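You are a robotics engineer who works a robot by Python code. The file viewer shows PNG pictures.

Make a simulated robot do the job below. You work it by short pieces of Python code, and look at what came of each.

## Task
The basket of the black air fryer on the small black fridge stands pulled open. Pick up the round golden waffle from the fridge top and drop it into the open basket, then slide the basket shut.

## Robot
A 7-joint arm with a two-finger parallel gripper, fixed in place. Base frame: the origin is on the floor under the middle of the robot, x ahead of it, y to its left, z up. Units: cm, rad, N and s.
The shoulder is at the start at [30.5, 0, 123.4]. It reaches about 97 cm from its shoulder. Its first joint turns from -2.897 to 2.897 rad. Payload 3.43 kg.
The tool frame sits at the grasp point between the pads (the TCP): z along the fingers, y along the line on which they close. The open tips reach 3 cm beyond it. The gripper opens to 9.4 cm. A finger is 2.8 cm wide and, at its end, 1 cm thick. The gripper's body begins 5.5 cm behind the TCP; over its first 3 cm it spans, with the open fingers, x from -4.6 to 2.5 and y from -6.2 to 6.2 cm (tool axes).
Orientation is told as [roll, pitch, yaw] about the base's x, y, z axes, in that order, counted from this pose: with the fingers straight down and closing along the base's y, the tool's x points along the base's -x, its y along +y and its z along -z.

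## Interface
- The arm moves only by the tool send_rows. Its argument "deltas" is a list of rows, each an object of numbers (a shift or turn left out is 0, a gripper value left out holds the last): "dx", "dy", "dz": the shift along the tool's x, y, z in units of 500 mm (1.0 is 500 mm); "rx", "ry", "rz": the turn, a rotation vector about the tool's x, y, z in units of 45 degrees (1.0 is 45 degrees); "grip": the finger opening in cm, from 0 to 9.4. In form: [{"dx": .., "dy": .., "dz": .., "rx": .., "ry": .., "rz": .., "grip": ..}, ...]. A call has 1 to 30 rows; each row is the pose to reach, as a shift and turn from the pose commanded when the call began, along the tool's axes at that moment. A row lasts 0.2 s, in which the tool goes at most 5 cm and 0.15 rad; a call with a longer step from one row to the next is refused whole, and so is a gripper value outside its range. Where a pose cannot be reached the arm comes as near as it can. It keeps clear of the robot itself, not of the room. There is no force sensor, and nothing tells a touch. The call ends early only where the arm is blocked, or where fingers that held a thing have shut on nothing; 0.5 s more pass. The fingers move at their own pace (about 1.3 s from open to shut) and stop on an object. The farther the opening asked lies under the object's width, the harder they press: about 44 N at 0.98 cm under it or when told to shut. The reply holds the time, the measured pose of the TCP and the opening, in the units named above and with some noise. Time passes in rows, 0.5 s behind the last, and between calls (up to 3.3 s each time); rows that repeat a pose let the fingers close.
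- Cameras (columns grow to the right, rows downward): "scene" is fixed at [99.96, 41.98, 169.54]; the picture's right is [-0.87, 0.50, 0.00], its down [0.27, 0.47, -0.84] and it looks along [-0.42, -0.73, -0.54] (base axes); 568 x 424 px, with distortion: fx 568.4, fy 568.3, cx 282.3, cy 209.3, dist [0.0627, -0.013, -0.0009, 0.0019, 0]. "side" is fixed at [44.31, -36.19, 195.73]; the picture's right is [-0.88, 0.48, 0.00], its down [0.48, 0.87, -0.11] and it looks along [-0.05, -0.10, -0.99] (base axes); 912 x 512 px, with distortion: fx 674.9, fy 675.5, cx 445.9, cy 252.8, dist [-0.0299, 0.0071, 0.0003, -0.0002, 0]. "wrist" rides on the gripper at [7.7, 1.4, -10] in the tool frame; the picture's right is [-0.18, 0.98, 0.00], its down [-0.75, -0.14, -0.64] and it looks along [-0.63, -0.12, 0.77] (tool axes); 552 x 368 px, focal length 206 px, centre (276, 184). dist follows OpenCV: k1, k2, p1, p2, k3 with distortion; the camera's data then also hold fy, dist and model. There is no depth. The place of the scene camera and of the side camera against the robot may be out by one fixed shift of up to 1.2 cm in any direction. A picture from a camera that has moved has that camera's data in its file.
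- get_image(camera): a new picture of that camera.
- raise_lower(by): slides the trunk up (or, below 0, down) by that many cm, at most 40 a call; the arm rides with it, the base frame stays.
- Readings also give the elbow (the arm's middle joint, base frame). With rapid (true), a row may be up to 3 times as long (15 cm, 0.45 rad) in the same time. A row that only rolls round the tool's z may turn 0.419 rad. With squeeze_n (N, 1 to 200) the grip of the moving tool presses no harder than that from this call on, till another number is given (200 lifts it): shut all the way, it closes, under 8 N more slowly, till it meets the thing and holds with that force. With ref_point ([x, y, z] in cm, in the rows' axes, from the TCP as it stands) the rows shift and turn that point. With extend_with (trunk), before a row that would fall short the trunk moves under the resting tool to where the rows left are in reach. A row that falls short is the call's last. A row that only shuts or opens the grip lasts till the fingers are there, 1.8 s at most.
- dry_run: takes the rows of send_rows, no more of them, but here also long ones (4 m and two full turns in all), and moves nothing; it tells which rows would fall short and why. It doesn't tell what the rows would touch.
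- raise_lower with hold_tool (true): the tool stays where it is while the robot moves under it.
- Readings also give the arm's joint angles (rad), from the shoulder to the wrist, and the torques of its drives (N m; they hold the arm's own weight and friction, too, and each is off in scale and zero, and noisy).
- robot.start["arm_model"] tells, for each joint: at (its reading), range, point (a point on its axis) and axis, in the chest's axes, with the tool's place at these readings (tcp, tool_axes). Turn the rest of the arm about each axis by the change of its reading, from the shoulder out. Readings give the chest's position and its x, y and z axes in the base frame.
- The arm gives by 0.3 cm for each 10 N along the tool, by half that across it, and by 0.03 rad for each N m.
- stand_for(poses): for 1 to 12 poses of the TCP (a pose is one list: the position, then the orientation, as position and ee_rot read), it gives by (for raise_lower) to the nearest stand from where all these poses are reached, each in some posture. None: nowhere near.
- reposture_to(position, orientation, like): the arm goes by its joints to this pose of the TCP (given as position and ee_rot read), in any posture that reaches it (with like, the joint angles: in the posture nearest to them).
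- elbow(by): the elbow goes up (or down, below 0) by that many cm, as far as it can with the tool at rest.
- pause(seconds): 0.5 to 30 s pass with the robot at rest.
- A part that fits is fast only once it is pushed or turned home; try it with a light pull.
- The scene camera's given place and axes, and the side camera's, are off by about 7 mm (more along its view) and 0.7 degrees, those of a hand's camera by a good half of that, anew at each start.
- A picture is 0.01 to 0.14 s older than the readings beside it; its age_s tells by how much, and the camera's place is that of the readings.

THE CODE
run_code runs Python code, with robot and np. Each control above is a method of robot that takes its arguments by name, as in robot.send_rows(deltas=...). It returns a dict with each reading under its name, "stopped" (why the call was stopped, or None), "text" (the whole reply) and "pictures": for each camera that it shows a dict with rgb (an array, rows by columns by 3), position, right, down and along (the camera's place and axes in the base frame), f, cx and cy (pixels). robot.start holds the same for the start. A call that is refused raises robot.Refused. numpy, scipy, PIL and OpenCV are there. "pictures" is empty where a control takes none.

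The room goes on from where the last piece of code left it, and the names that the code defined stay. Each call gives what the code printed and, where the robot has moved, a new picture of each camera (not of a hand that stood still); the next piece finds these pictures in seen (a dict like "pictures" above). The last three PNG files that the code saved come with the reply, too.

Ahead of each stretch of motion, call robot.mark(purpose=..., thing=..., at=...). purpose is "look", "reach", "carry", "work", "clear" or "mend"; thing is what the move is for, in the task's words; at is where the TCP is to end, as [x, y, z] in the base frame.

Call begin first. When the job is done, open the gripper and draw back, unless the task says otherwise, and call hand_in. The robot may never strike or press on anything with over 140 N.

Request:
begin()

```text
The code runs in /workdir/runs/start0.
time_s: 0.0
position: [67.04, -19.08, 132.61]
ee_rot: [-0.001, 0.0, 0.0]
grip_width: 9.38
joint angles: [1.386, 1.845, -0.974, 1.899, 2.065, -2.011, 0.71]
joint torques: [0.22, 18.87, 8.76, -3.62, -0.07, 0.07, 0.04]
elbow: [40.57, -36.93, 136.23]
trunk travel left (down, up): [-34.9, 14.1]
chest position: [30.69, -0.04, 123.19]
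chest axes: [[1.0, 0.0, -0.0013], [0.0, 1.0, 0.0006], [0.0013, -0.0006, 1.0]]
at 0 s; pictures: scene, wrist, side
```

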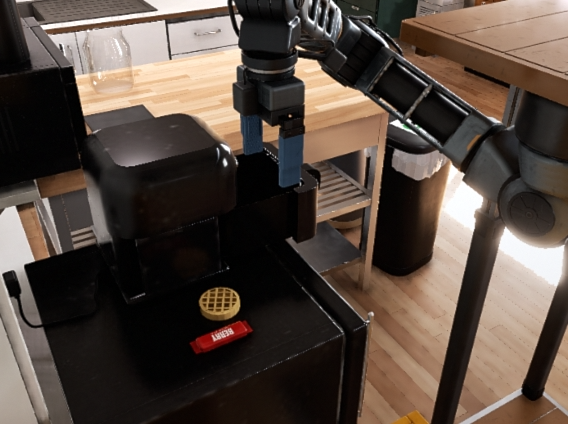

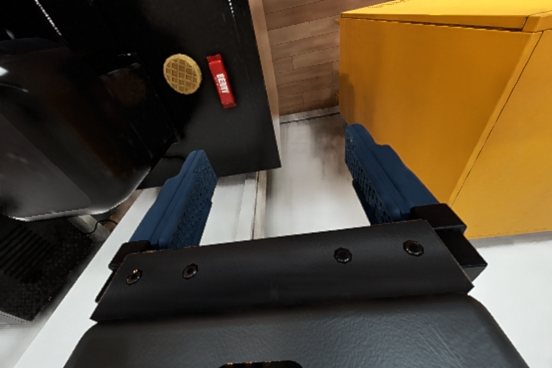

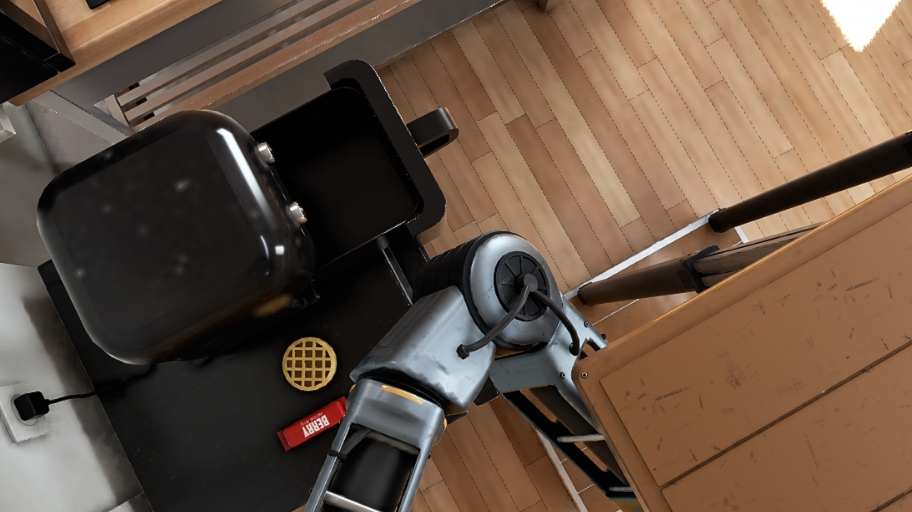

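```python
import cv2, numpy as np
from PIL import Image
s=robot.start
print(s.keys())
for k,v in s.items():
    if k!='pictures': print(k,v)
for c,p in s['pictures'].items():
    print(c,{k:(v if k!='rgb' else v.shape) for k,v in p.items()})
    Image.fromarray(p['rgb']).save(f'start_{c}.png')
def crop(p,box,name,scale=4,gamma=0.5):
    im=p['rgb'].astype(float)/255
    im=(im**gamma*255).astype(np.uint8)
    x0,y0,x1,y1=box
    im=cv2.resize(im[y0:y1,x0:x1],None,fx=scale,fy=scale,interpolation=cv2.INTER_CUBIC)
    Image.fromarray(im).save(name)
P0=s['pictures']
crop(P0['scene'],(60,90,380,380),'a.png',4,0.5)
crop(P0['side'],(200,30,500,470),'b.png',3,0.5)
crop(P0['wrist'],(0,0,300,240),'c.png',4,0.5)
```

```text
dict_keys(['stopped', 'text', 'time_s', 'position', 'ee_rot', 'grip_width', 'joint angles', 'joint torques', 'elbow', 'trunk travel left (down, up)', 'chest position', 'chest axes', 'pictures', 'arm_model'])
stopped None
text time_s: 0.0
position: [67.04, -19.08, 132.61]
ee_rot: [-0.001, 0.0, 0.0]
grip_width: 9.38
joint angles: [1.386, 1.845, -0.974, 1.899, 2.065, -2.011, 0.71]
joint torques: [0.22, 18.87, 8.76, -3.62, -0.07, 0.07, 0.04]
elbow: [40.57, -36.93, 136.23]
trunk travel left (down, up): [-34.9, 14.1]
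chest position: [30.69, -0.04, 123.19]
chest axes: [[1.0, 0.0, -0.0013], [0.0, 1.0, 0.0006], [0.0013, -0.0006, 1.0]]
time_s 0.0
position [67.04, -19.08, 132.61]
ee_rot [-0.001, 0.0, 0.0]
grip_width 9.38
joint angles [1.386, 1.845, -0.974, 1.899, 2.065, -2.011, 0.71]
joint torques [0.22, 18.87, 8.76, -3.62, -0.07, 0.07, 0.04]
elbow [40.57, -36.93, 136.23]
trunk travel left (down, up) [-34.9, 14.1]
chest position [30.69, -0.04, 123.19]
chest axes [[1.0, 0.0, -0.0013], [0.0, 1.0, 0.0006], [0.0013, -0.0006, 1.0]]
arm_model {'at': [1.38614, 1.84411, -0.97389, 1.89822, 2.06525, -2.0101, 0.70965], 'range': [[-2.86234, 2.86234], [-1.46608, 2.16421], [-2.56563, 2.56563], [0.03491, 2.56563], [-2.86234, 2.86234], [-2.00713, 2.00713], [-3.00197, 3.00197]], 'point': [[-0.18, 0.08, 10.13], [-0.17, 0.07, 0.13], [1.96, -11.36, 3.4], [10.0, -36.87, 13.15], [19.48, -33.25, 19.7], [36.14, -18.93, 30.06], [36.16, -18.93, 23.06]], 'axis': [[0.0013, -0.0006, -1.0], [-0.983, -0.1835, -0.0012], [0.1764, -0.9464, 0.2708], [-0.5946, 0.1168, 0.7955], [0.686, 0.5896, 0.4262], [0.6512, -0.7589, 0.0017], [0.0019, -0.0006, -1.0]], 'slides': [False, False, False, False, False, False, False], 'tcp': [36.18, -18.94, 9.56], 'tool_axes': [[-1.0, 0.0004, -0.0019], [0.0004, 1.0, -0.0006], [0.0019, -0.0006, -1.0]]}
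scene {'position': array([ 99.96,  41.98, 169.54]), 'right': array([-0.867 ,  0.4984,  0.    ]), 'down': array([ 0.2676,  0.4656, -0.8436]), 'along': array([-0.4204, -0.7313, -0.537 ]), 'f': 568.4, 'cx': 282.3, 'cy': 209.3, 'fy': 568.3, 'dist': array([ 0.0627, -0.013 , -0.0009,  0.0019,  0.    ]), 'model': 'radial', 'age_s': 0.036, 'rgb': (424, 568, 3)}
wrist {'position': array([ 59.27, -17.77, 142.56]), 'right': array([ 0.1843,  0.9828, -0.0012]), 'down': array([ 0.7546, -0.1407,  0.641 ]), 'along': array([ 0.6299, -0.119 , -0.7676]), 'f': 205.7, 'cx': 276.0, 'cy': 184.0, 'age_s': 0.046, 'rgb': (368, 552, 3)}
side {'position': array([ 44.31, -36.19, 195.73]), 'right': array([-0.8755,  0.4832,  0.    ]), 'down': array([ 0.4801,  0.87  , -0.1125]), 'along': array([-0.0544, -0.0985, -0.9936]), 'f': 674.9, 'cx': 445.9, 'cy': 252.8, 'fy': 675.5, 'dist': array([-0.0299,  0.0071,  0.0003, -0.0002,  0.    ]), 'model': 'radial', 'age_s': 0.025, 'rgb': (512, 912, 3)}
at 0 s; pictures: a.png, b.png, c.png
```

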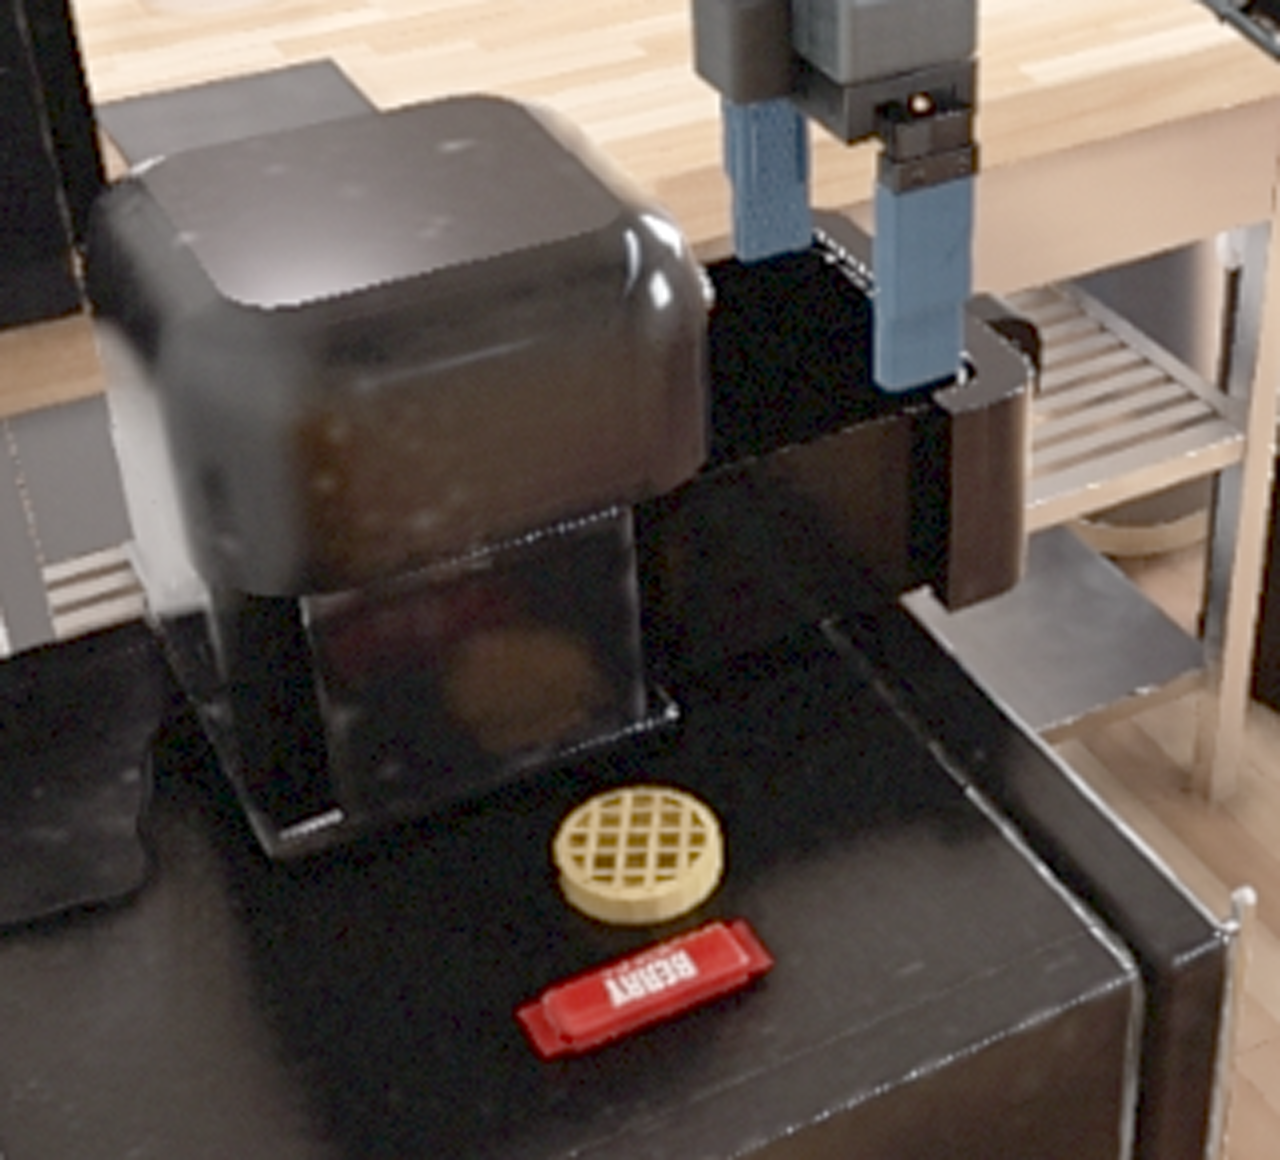

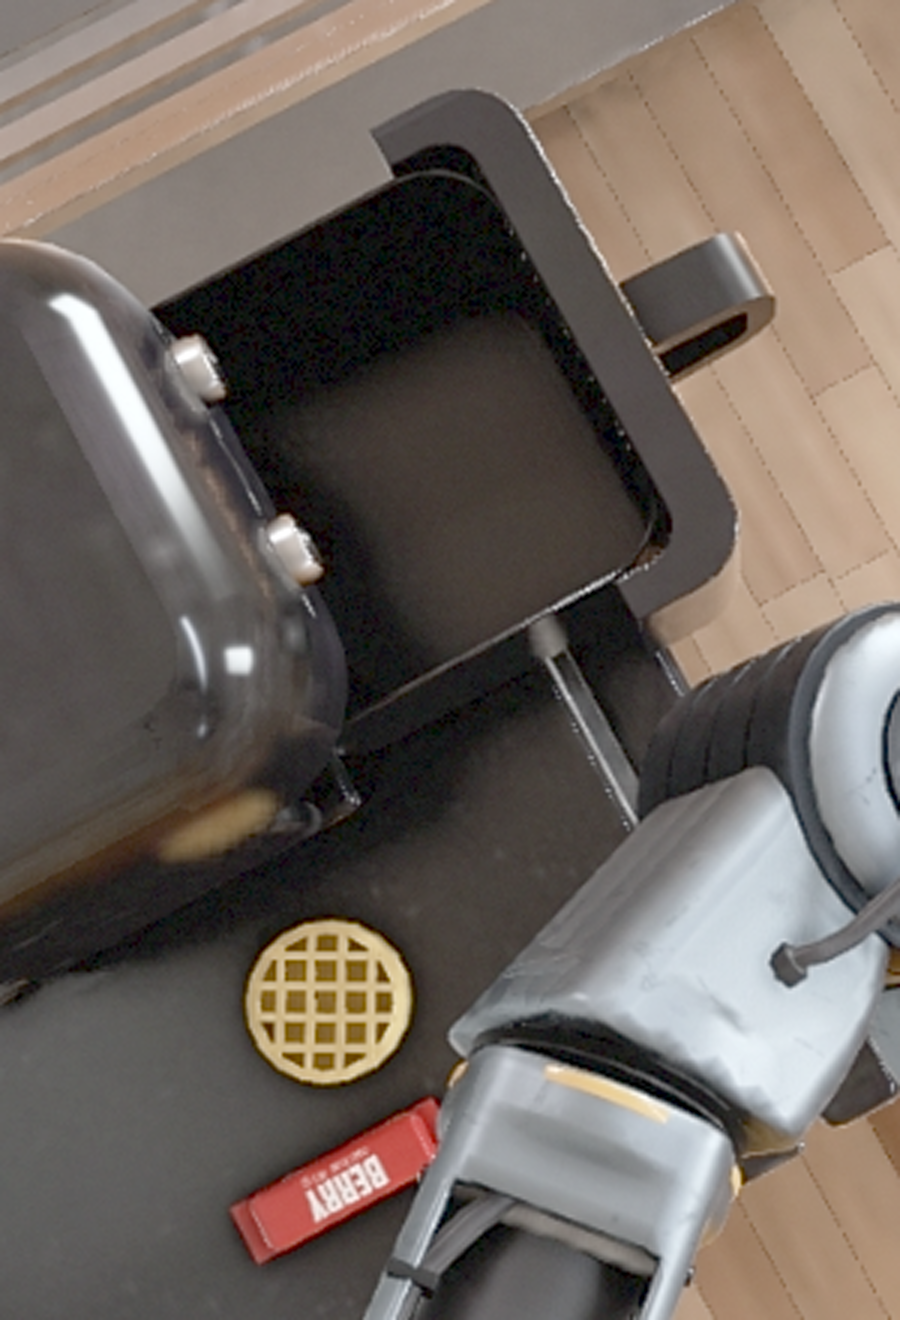

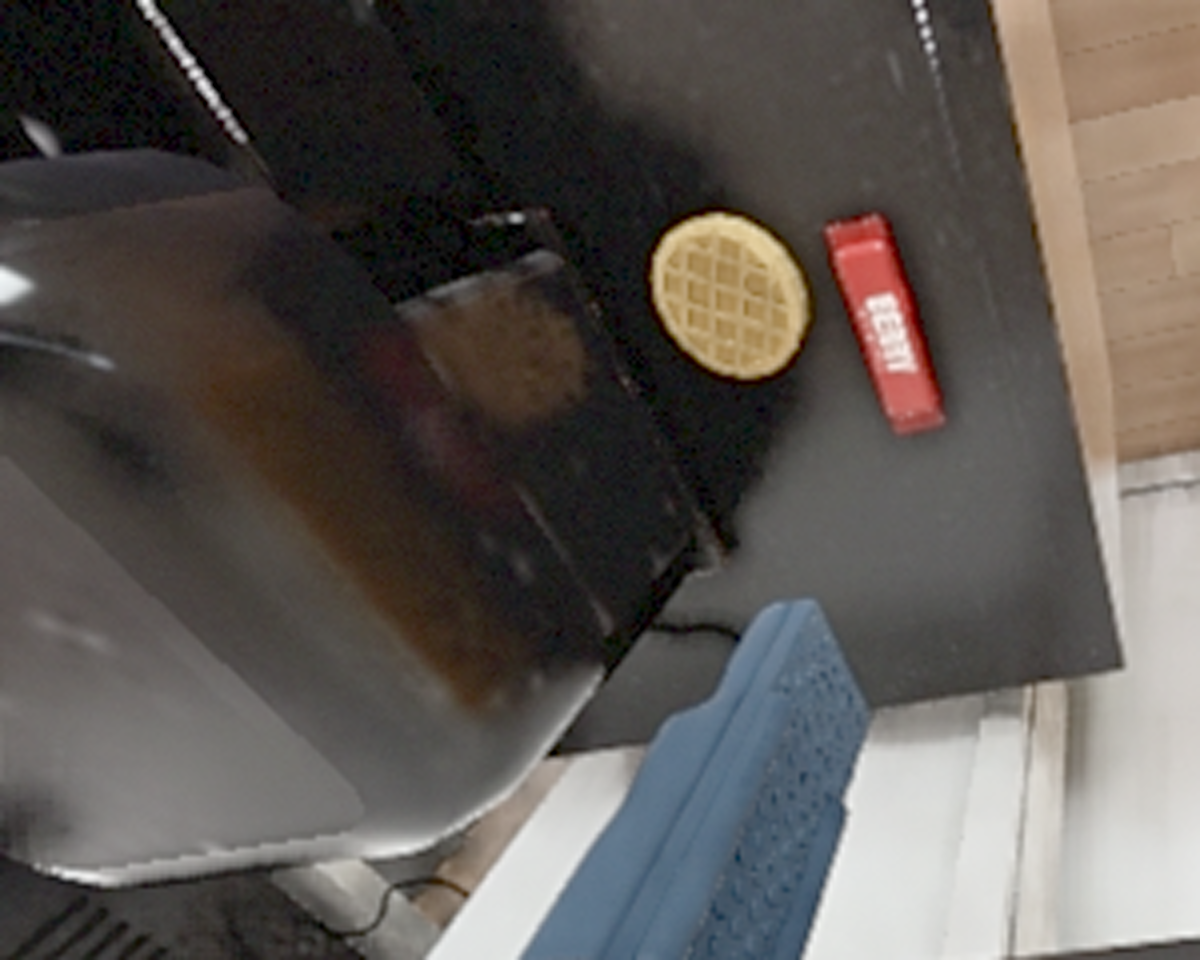

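```python
def K(p): return np.array([[p['f'],0,p['cx']],[0,p.get('fy',p['f']),p['cy']],[0,0,1]])
def Rc(p): return np.array([p['right'],p['down'],p['along']],float)
def ray(p,uv):
    d=p.get('dist',np.zeros(5))
    n=cv2.undistortPoints(np.array([[uv]],float),K(p),np.array(d,float))[0,0]
    v=Rc(p).T@np.array([n[0],n[1],1]); return np.array(p['position'],float),v/np.linalg.norm(v)
def proj(p,X):
    X=np.atleast_2d(np.array(X,float))
    c=(Rc(p)@(X-np.array(p['position'])).T).T
    uv,_=cv2.projectPoints(c,np.zeros(3),np.zeros(3),K(p),np.array(p.get('dist',np.zeros(5)),float))
    return uv[:,0,:]
def tri(obs):
    A=np.zeros((3,3));b=np.zeros(3);rs=[]
    for p,uv in obs:
        o,v=ray(p,uv);M=np.eye(3)-np.outer(v,v);A+=M;b+=M@o;rs.append((o,M))
    X=np.linalg.solve(A,b)
    return X.round(2),[round(float(np.linalg.norm(M@(X-o))),2) for o,M in rs]
def atz(p,uv,z):
    o,v=ray(p,uv);return (o+v*(z-o[2])/v[2]).round(2)
S,D,W=P0['scene'],P0['side'],P0['wrist']
def cs(x,y): return (60+(x+.5)/4-.5,90+(y+.5)/4-.5)
def cd(x,y): return (200+(x+.5)/3-.5,30+(y+.5)/3-.5)
def cw(x,y): return ((x+.5)/4-.5,(y+.5)/4-.5)
print('waffle top',tri([(S,cs(638,842)),(D,cd(328,1002)),(W,cw(730,297))]))
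print('waffle top SD',tri([(S,cs(638,842)),(D,cd(328,1002))]))
print('waffle top SW',tri([(S,cs(638,842)),(W,cw(730,297))]))
print('berry',tri([(S,cs(650,982)),(D,cd(347,1190)),(W,cw(890,333))]))
print('berry SD',tri([(S,cs(650,982)),(D,cd(347,1190))]))
print('base corner',tri([(S,cs(674,712)),(D,cd(355,803)),(W,cw(545,215))]))
print('front panel corner near',tri([(S,cs(947,410)),(D,cd(640,620))]))
print('front panel corner near inner',tri([(S,cs(935,397)),(D,cd(620,580))]))
for z in (90,92,94,96): print(z,atz(D,cd(246,1002),z),atz(D,cd(411,1002),z),atz(S,cs(638,842),z),atz(W,cw(730,297),z))
# finger tips
for y in (-19.08-5.2,-19.08+5.2):
    print(proj(S,[[67.04-1.4,y,129.61],[67.04+1.4,y,129.61]]), proj(W,[[67.04-1.4,y,129.61],[67.04+1.4,y,129.61]]))
print(cs(812,250),cs(738,262),cs(960,380),cs(885,392))
```

```text
waffle top (array([ 66.08, -41.84,  89.66]), [0.84, 0.54, 0.57])
waffle top SD (array([ 66.06, -42.14,  89.79]), [0.64, 0.64])
waffle top SW (array([ 66.41, -41.43,  90.3 ]), [0.63, 0.63])
berry (array([ 69.65, -33.05,  89.36]), [0.6, 0.49, 0.17])
berry SD (array([ 69.65, -33.15,  89.37]), [0.54, 0.54])
base corner (array([ 60.16, -50.12,  89.93]), [0.92, 0.7, 0.9])
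front panel corner near (array([ 42.8 , -49.7 , 105.23]), [0.76, 0.76])
front panel corner near inner (array([ 42.57, -51.69, 104.99]), [0.59, 0.59])
90 [ 69.18 -43.84  90.  ] [ 61.69 -39.72  90.  ] [ 66.63 -42.38  90.  ] [ 65.98 -41.07  90.  ]
92 [ 68.71 -43.7   92.  ] [ 61.36 -39.66  92.  ] [ 67.47 -40.26  92.  ] [ 65.73 -40.18  92.  ]
94 [ 68.24 -43.55  94.  ] [ 61.03 -39.59  94.  ] [ 68.31 -38.14  94.  ] [ 65.47 -39.3   94.  ]
96 [ 67.77 -43.41  96.  ] [ 60.71 -39.52  96.  ] [ 69.15 -36.02  96.  ] [ 65.22 -38.41  96.  ]
[[260.26659214 166.48492287]
 [243.35466901 171.00109154]] [[203.25292668 147.99040842]
 [217.46981653 178.19606015]]
[[296.49006789 198.13072333]
 [278.44191053 203.59599081]] [[352.43429317 122.37418469]
 [350.55545218 157.99245096]]
(262.625, 152.125) (244.125, 155.125) (299.625, 184.625) (280.875, 187.625)
at 0 s; pictures: none, as the robot has not moved
```

```python
def avg(cam,n=8):
    ims=[]
    for i in range(n):
        r=robot.get_image(camera=cam); p=r['pictures'][cam]; ims.append(p['rgb'].astype(float))
    q=dict(p); q['rgb']=np.mean(ims,0); return q,r
Sa,r=avg('scene');Da,r=avg('side');Wa,r=avg('wrist')
print(r['text'])
print(Wa['position'],Wa['along'])
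def cropg(p,box,name,scale=4,gamma=0.5,grid=10,pts=None,gain=1.0):
    im=np.clip(p['rgb'].astype(float)/255*gain,0,1)
    im=(im**gamma*255).astype(np.uint8)
    x0,y0,x1,y1=box
    im=cv2.resize(im[y0:y1,x0:x1],None,fx=scale,fy=scale,interpolation=cv2.INTER_CUBIC).copy()
    if grid:
        for x in range((x0//grid+1)*grid,x1,grid):
            X=int((x-x0+.5)*scale-.5); cv2.line(im,(X,0),(X,8),(0,255,0),1); cv2.putText(im,str(x),(X-12,20),0,0.4,(0,255,0),1)
        for y in range((y0//grid+1)*grid,y1,grid):
            Y=int((y-y0+.5)*scale-.5); cv2.line(im,(0,Y),(8,Y),(0,255,0),1); cv2.putText(im,str(y),(10,Y+4),0,0.4,(0,255,0),1)
    if pts is not None:
        for u,v in pts:
            cv2.circle(im,(int(round((u-x0+.5)*scale-.5)),int(round((v-y0+.5)*scale-.5))),2,(255,0,255),-1)
    Image.fromarray(im).save(name)
cropg(Sa,(180,275,270,365),'a.png',12,0.7)
cropg(Da,(265,325,365,460),'b.png',9,0.7)
cropg(Wa,(150,40,250,120),'c.png',12,0.7)
```

```text
taken
[ 59.27 -17.77 142.56] [ 0.6299 -0.119  -0.7676]
at 0 s; pictures: a.png, b.png, c.png
```

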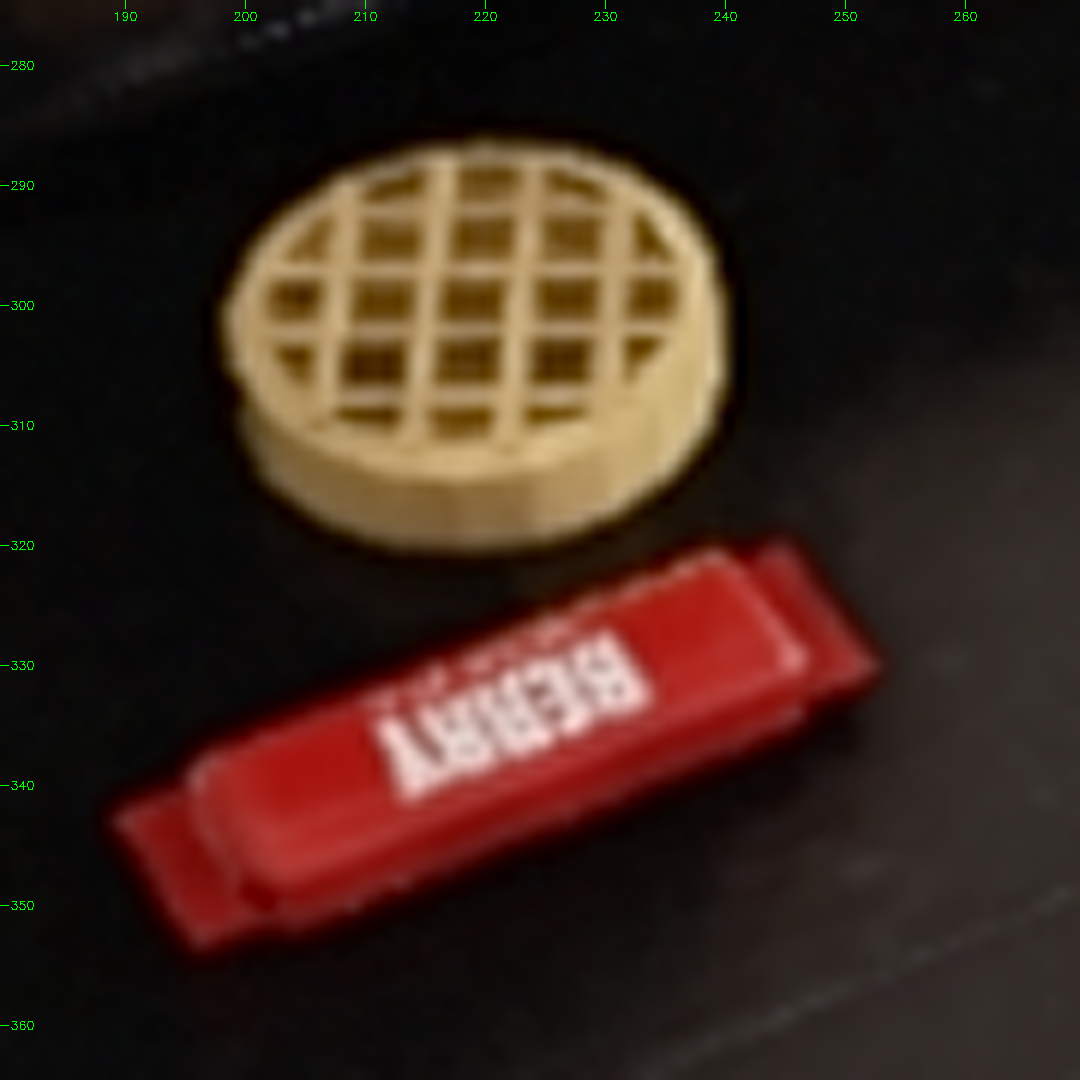

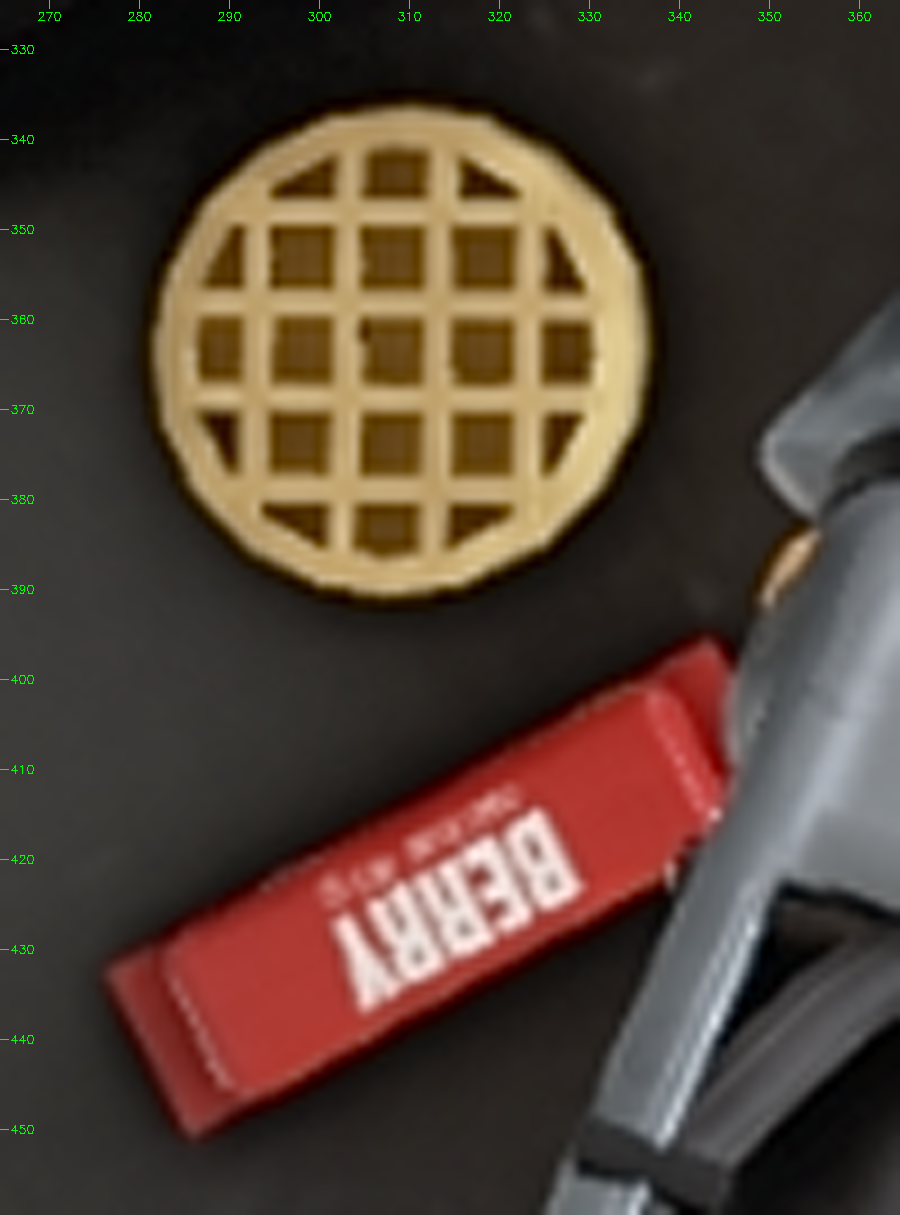

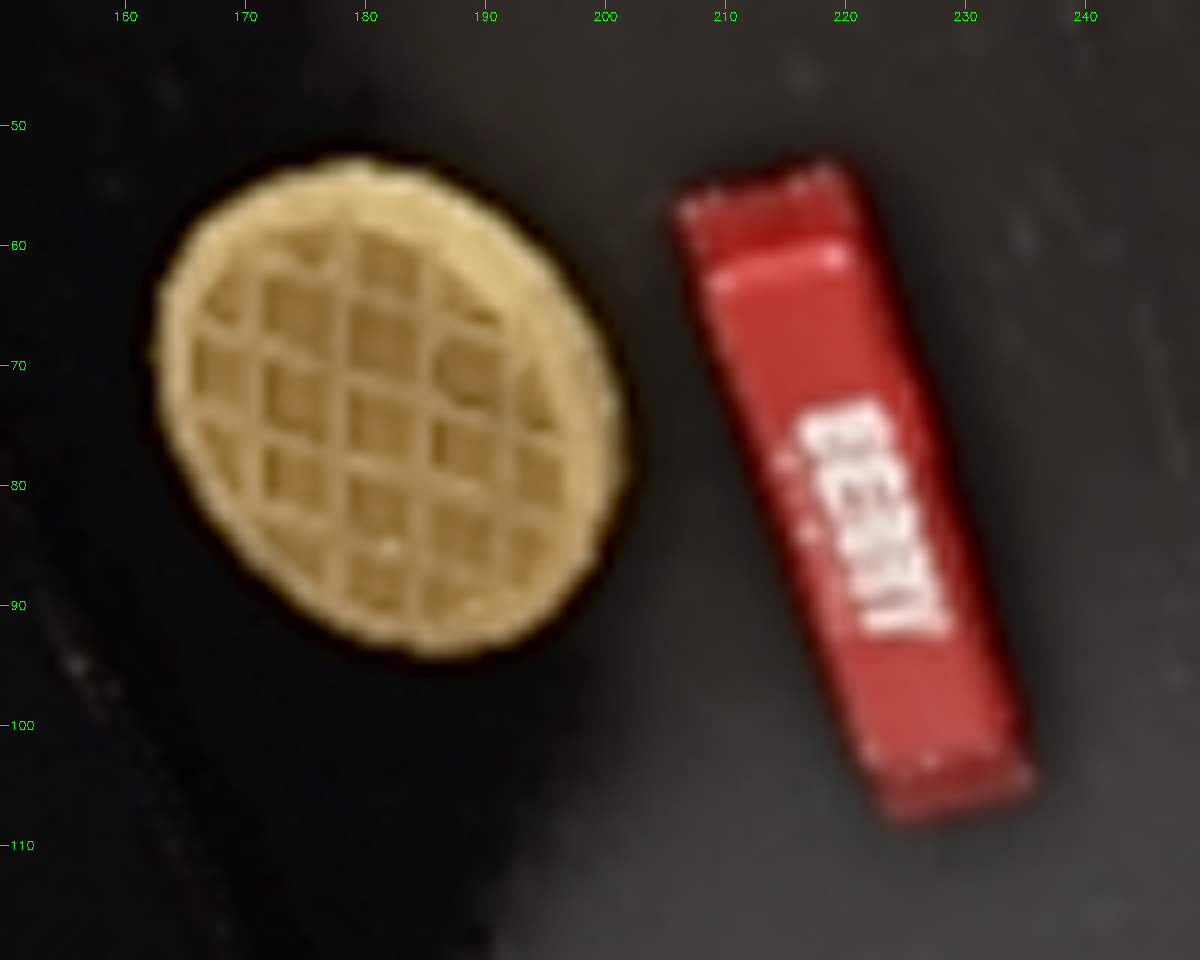

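```python
cropg(Sa,(205,110,335,285),'a.png',7,0.45)
cropg(Da,(235,45,475,315),'b.png',5,0.45)
cropg(Sa,(200,0,568,260),'c.png',4,0.6,grid=20)
```

```text
at 0 s; pictures: a.png, b.png, c.png
```

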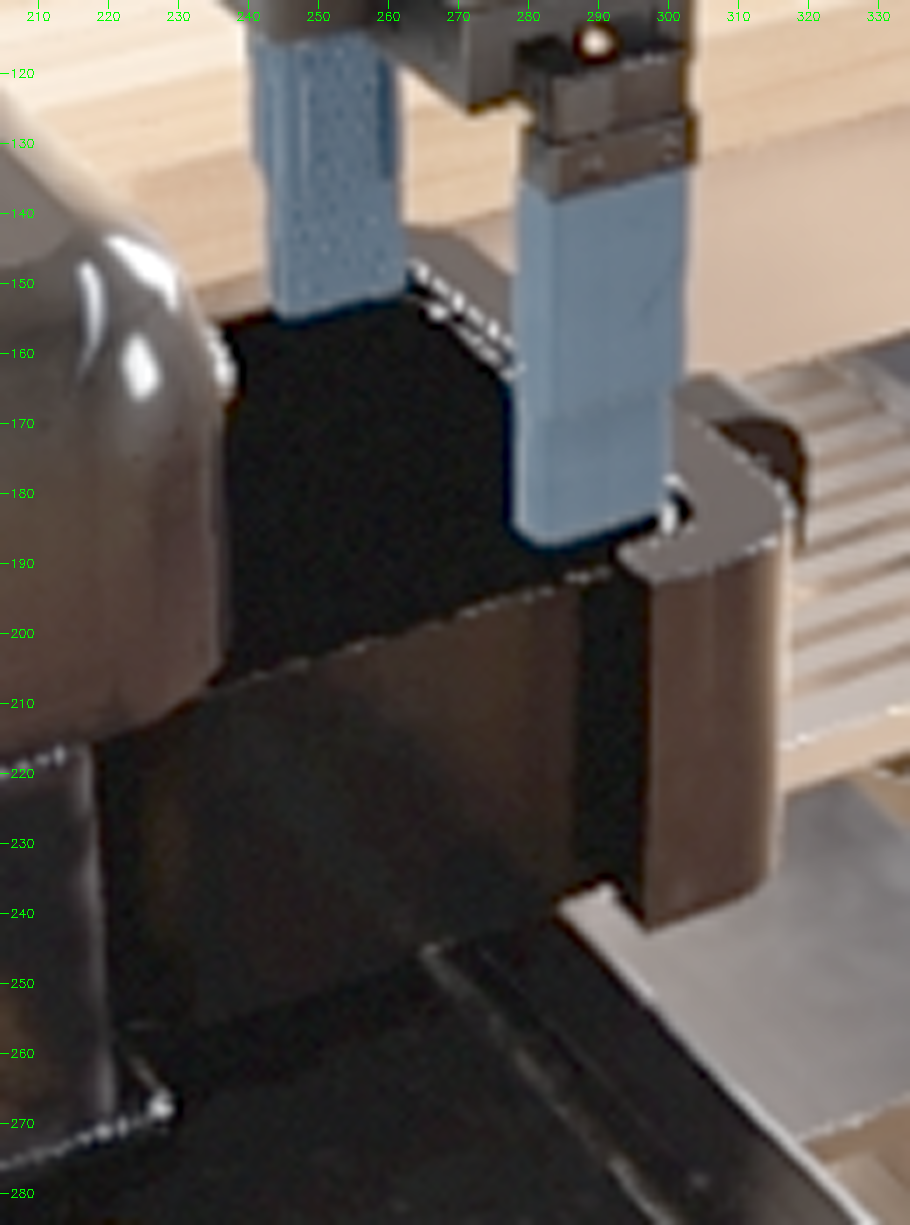

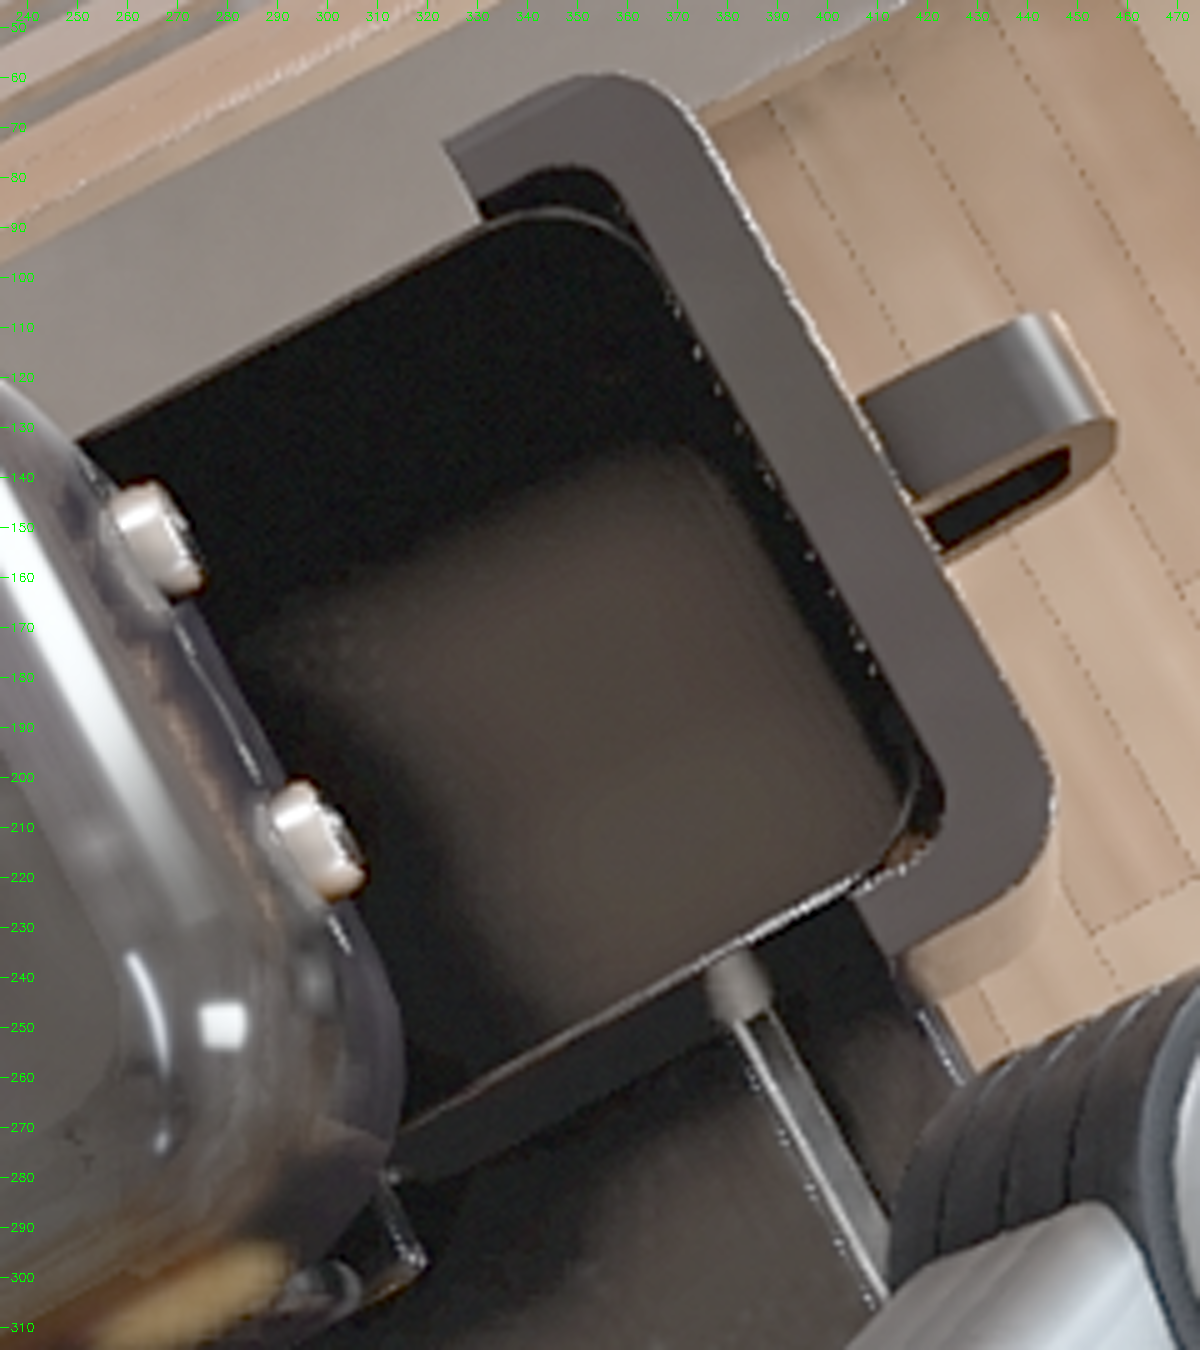

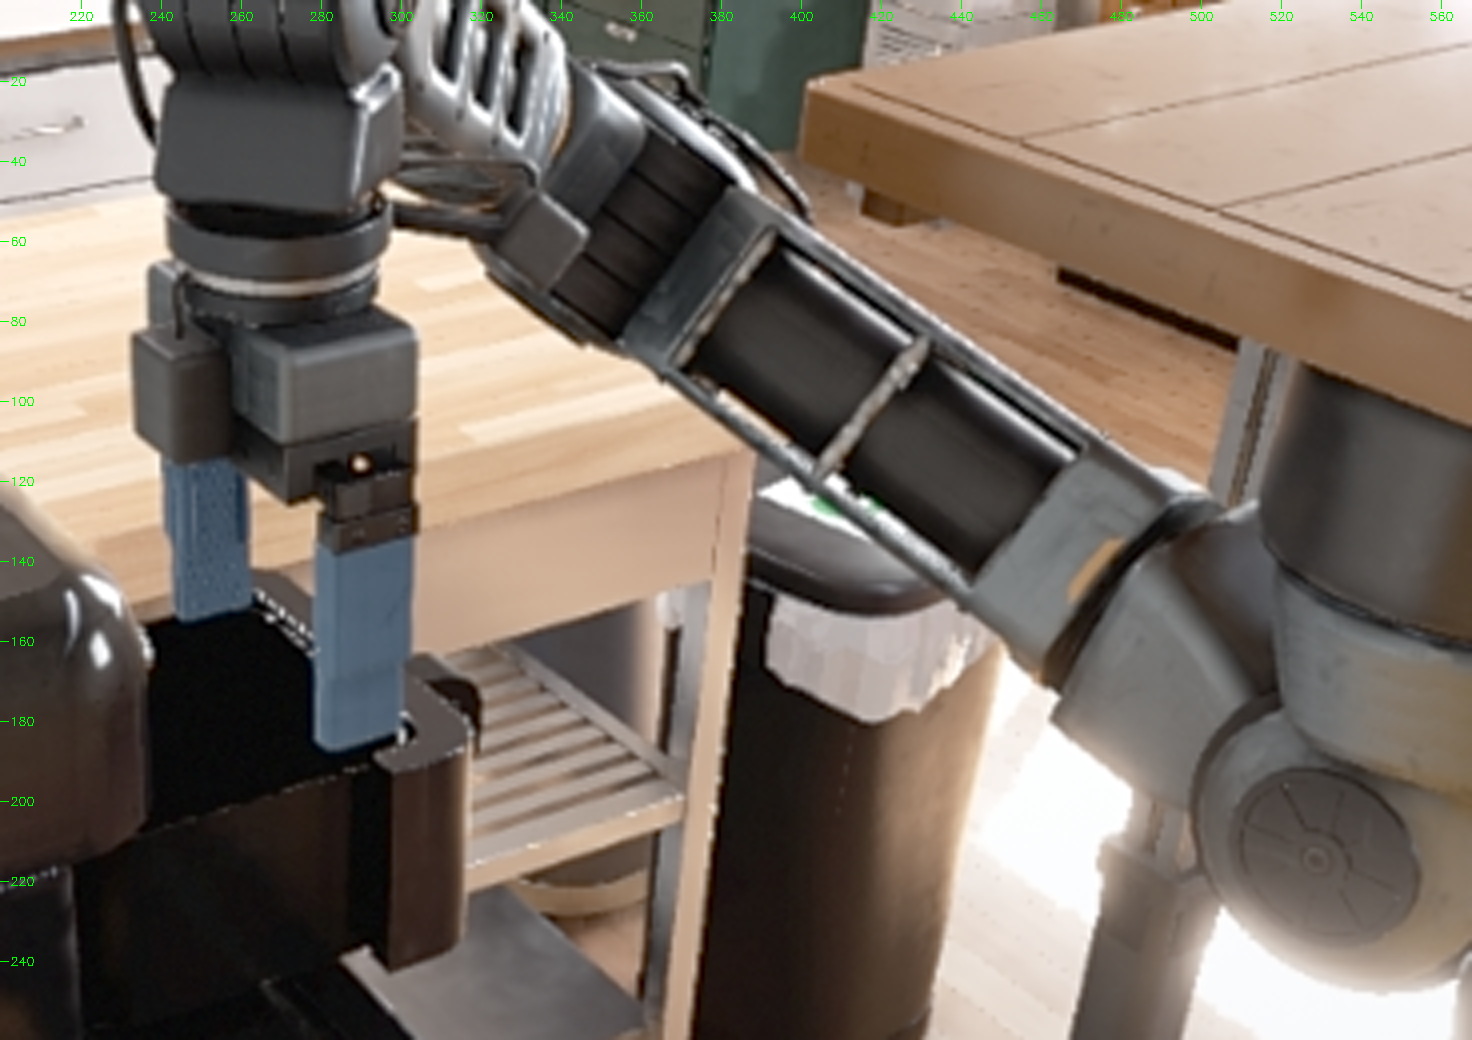

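```python
from scipy.spatial.transform import Rotation as Rot, Slerp
from scipy.optimize import least_squares
R0=np.diag([-1.,1,-1])
def Rtool(rpy): return Rot.from_euler('xyz',rpy).as_matrix()@R0
def cc(x0,y0,s): return lambda X,Y:(x0+(X+.5)/s-.5,y0+(Y+.5)/s-.5)
cropg(Wa,(100,110,480,300),'a.png',4,0.6)
cropg(Wa,(170,135,230,215),'b.png',12,0.6)
cropg(Wa,(330,110,400,190),'c.png',12,0.6)
```

```text
at 0 s; pictures: a.png, b.png, c.png
```

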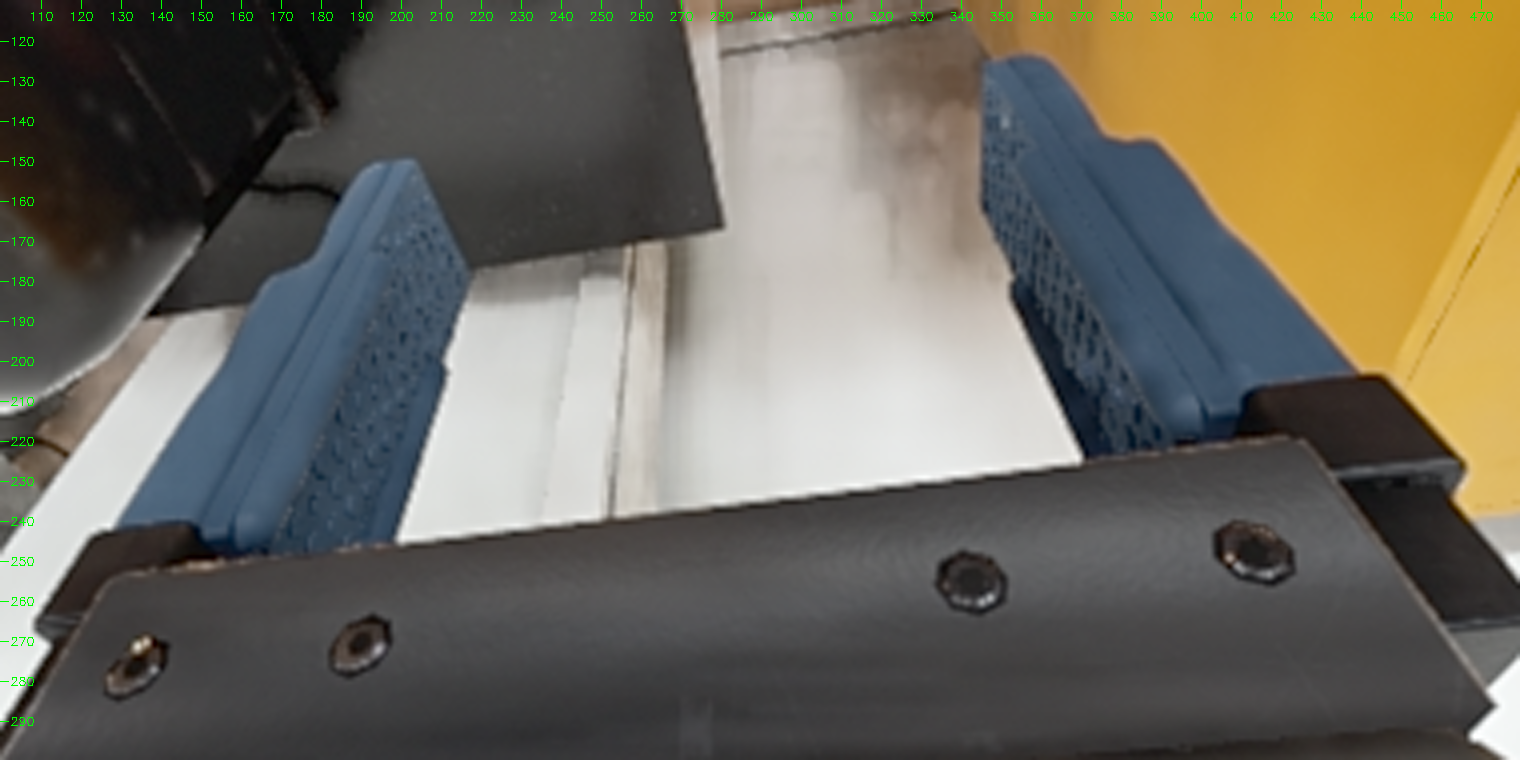

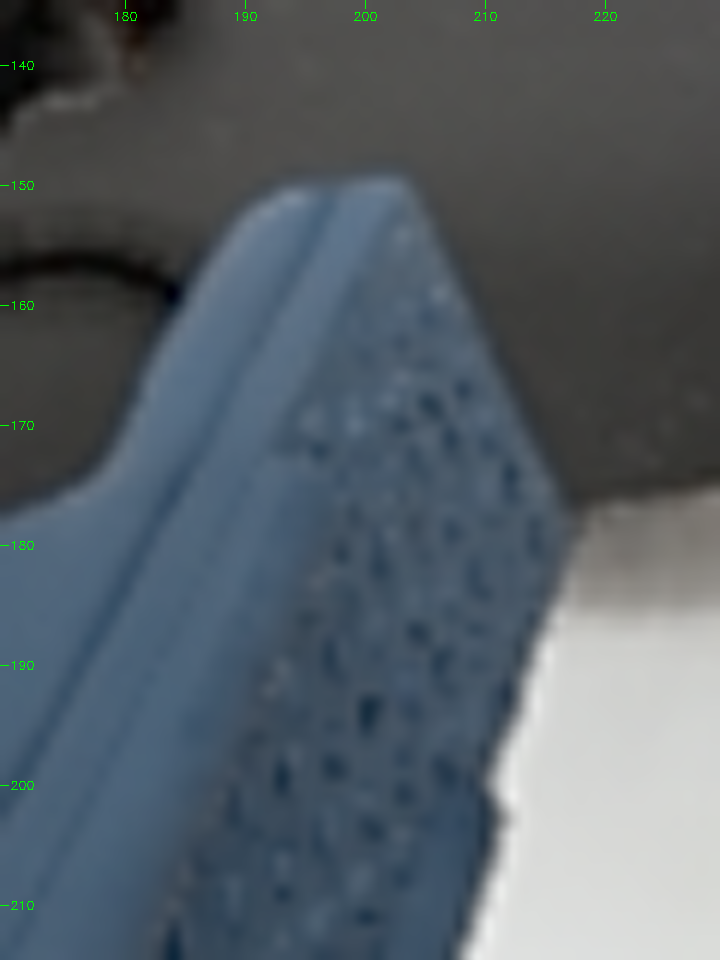

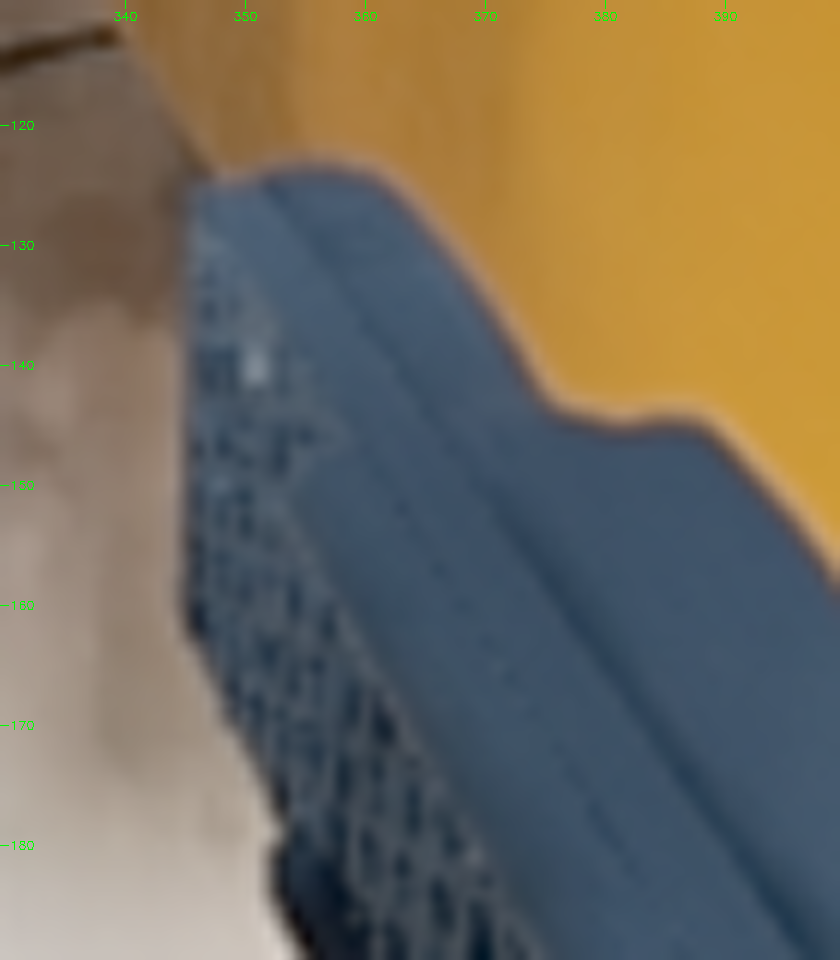

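```python
s1,d1,w1=cc(180,275,12),cc(265,325,9),cc(150,40,12)
s2,d2=cc(205,110,7),cc(235,45,5)
pose0=(np.array(s['position']),Rtool(s['ee_rot']))
views={'S':('scene',Sa,None),'D':('side',Da,None),'W0':('wrist',Wa,pose0)}
pts={
 'waf':{'S':s1(478,300),'D':d1(392,350),'W0':w1(381,424)},
 'A':{'S':s1(113,820),'D':d1(103,972),'W0':w1(887,826)},
 'B':{'S':s1(197,952),'D':d1(193,1140),'W0':w1(1036,787)},
 'C':{'S':s1(786,538),'D':d1(712,637),'W0':w1(674,195)},
 'Dd':{'S':s1(880,667),'W0':w1(842,158)},
 'tB':{'S':s1(652,703),'D':d1(582,890),'W0':w1(878,399)},
 'tY':{'S':s1(405,802),'D':d1(360,1012),'W0':w1(953,634)},
 'base':{'S':s2(172,1108),'D':d2(427,1265),'W0':cw(547,214)},
 'pno':{'S':s2(648,585),'D':d2(888,957)},
 'pni':{'S':s2(618,552),'D':d2(853,893)},
 'pnb':{'S':s2(648,932),'D':d2(915,1010)},
}
# tool points: (view, pose, (x,y), uv, sigma)  z = tip length
tips=[('W0',pose0,(1.4,-4.7),(203.3,149),1),('W0',pose0,(-1.4,-4.7),(217.5,178),1),('W0',pose0,(1.4,4.7),(345.3,124.7),1),('W0',pose0,(-1.4,4.7),(344.5,161.5),1),
      ('S',pose0,(1.4,-4.7),s2(408,294),1),('S',pose0,(-1.4,-4.7),s2(288,322),1),('S',pose0,(1.4,5.6),s2(668,520),1.5),('S',pose0,(-1.4,5.6),s2(540,552),1.5)]
def corr(view,x):
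    cam,p,pose=view; i={'scene':0,'side':6,'wrist':12}[cam]
    dr,dt=x[i:i+3],x[i+3:i+6]
    if cam=='wrist': dr=pose[1]@dr; dt=pose[1]@dt
    Rm=Rot.from_rotvec(dr).as_matrix()
    q=dict(p); q['position']=np.array(p['position'])+dt
    for k in('right','down','along'): q[k]=Rm@np.array(p[k])
    return q
extra=[]
def BA(verbose=True):
    names=list(pts)
    X0=[tri([(views[v][1],uv) for v,uv in pts[n].items()])[0] for n in names]
    sig=np.array([.009]*3+[.8]*3+[.009]*3+[.8]*3+[.006]*3+[.3]*3)
    def res(x):
        V={k:corr(v,x) for k,v in views.items()}
        r=list(x[:18]/sig); r.append((x[18]-2.7)/0.7)
        X=dict(zip(names,x[19:].reshape(-1,3)))
        for n in names:
            for v,uv in pts[n].items(): r+=list((proj(V[v],X[n])[0]-uv)/0.7)
        for v,pose,xy,uv,sg in tips:
            r+=list((proj(V[v],pose[0]+pose[1]@np.array([xy[0],xy[1],x[18]]))[0]-uv)/sg)
        r+=list((X['pno']-X['pnb'])[:2]/0.1)
        r+=[(X['A'][2]-X['C'][2])/0.1,(X['B'][2]-X['Dd'][2])/0.1]
        for e in extra: r+=list(e(X,V))
        return np.array(r)
    o=least_squares(res,np.r_[np.zeros(18),2.7,np.ravel(X0)],loss='soft_l1',f_scale=2)
    sd=np.sqrt(np.diag(np.linalg.inv(o.jac.T@o.jac)))
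    x=o.x
    if verbose:
        print('cost',o.cost,len(o.fun),'max',np.abs(o.fun).max()); print(x[:18].reshape(3,6).round(3),'tip',x[18].round(2),sd[18].round(2))
        for i,n in enumerate(names): print(n,x[19+3*i:22+3*i].round(2),sd[19+3*i:22+3*i].round(2))
    return x,{k:corr(v,x) for k,v in views.items()},dict(zip(names,x[19:].reshape(-1,3)))
x,V,X=BA()
zt=X['pno'][2]
for n,uv in dict(pfo=(441,143),pfi=(478,203),front1=(715,150),front2=(1035,735),in1=(625,205),in2=(935,770),rimfar=(80,440),rimfar2=(480,222),rimnear=(410,1125),rimnear2=(850,880)).items(): print(n,atz(V['D'],d2(*uv),zt))
for z in (zt-1,zt-3):
  for n,uv in dict(h1=(860,400),h2=(915,500),h3=(1055,312),h4=(1115,420)).items(): print(n,atz(V['D'],d2(*uv),z))
for z in (112,115,118):
  for n,uv in dict(k1=(185,535),k2=(345,830),body=(240,700)).items(): print(n,atz(V['D'],d2(*uv),z))
print('knob',tri([(V['S'],s2(228,365)),(V['D'],d2(345,830))]))
zw=X['waf'][2]
print(np.linalg.norm(atz(V['D'],d1(398,103),zw)-atz(V['D'],d1(388,597),zw)))
```

```text
cost 12.385211154500578 97 max 1.985831148232478
[[ 0.014 -0.01  -0.002  0.204 -0.124 -0.403]
 [-0.002 -0.006  0.007  0.155 -0.493 -0.246]
 [ 0.003 -0.001 -0.001 -0.301  0.182 -0.014]] tip 2.27 0.28
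waf [ 66.95 -42.64  87.1 ] [0.24 0.39 0.78]
A [ 76.77 -35.48  86.04] [0.26 0.35 0.76]
B [ 76.68 -32.12  85.96] [0.25 0.33 0.75]
C [ 64.44 -35.54  86.06] [0.24 0.34 0.76]
Dd [ 64.37 -32.17  85.96] [0.24 0.33 0.76]
tB [ 68.4  -32.7   86.73] [0.23 0.33 0.76]
tY [ 72.85 -32.68  86.8 ] [0.24 0.33 0.75]
base [ 60.66 -51.01  86.93] [0.25 0.47 0.83]
pno [ 42.98 -50.63 101.7 ] [0.33 0.47 0.74]
pni [ 43.03 -52.61 101.94] [0.33 0.49 0.75]
pnb [ 42.91 -50.66  87.81] [0.33 0.47 0.89]
pfo [ 43.18 -77.74 101.7 ]
pfi [ 43.07 -75.62 101.7 ]
front1 [ 36.31 -73.74 101.7 ]
front2 [ 36.37 -54.18 101.7 ]
in1 [ 39.37 -73.52 101.7 ]
in2 [ 39.33 -54.65 101.7 ]
rimfar [ 56.34 -74.87 101.7 ]
rimfar2 [ 43.28 -75.09 101.7 ]
rimnear [ 56.99 -52.8  101.7 ]
rimnear2 [ 42.92 -53.02 101.7 ]
h1 [ 36.05 -65.46 100.7 ]
h2 [ 36.05 -62.08 100.7 ]
h3 [ 29.84 -65.07 100.7 ]
h4 [ 29.85 -61.4  100.7 ]
h1 [ 35.87 -66.06  98.7 ]
h2 [ 35.87 -62.61  98.7 ]
h3 [ 29.53 -65.67  98.7 ]
h4 [ 29.54 -61.92  98.7 ]
k1 [ 53.79 -67.15 112.  ]
k2 [ 53.65 -58.42 112.  ]
body [ 54.48 -62.67 112.  ]
k1 [ 53.45 -66.06 115.  ]
k2 [ 53.32 -57.64 115.  ]
body [ 54.12 -61.73 115.  ]
k1 [ 53.12 -64.96 118.  ]
k2 [ 52.99 -56.86 118.  ]
body [ 53.76 -60.8  118.  ]
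knob (array([ 53.8 , -59.13, 108.76]), [0.24, 0.24])
8.63611602515853
at 0 s; pictures: none, as the robot has not moved
```

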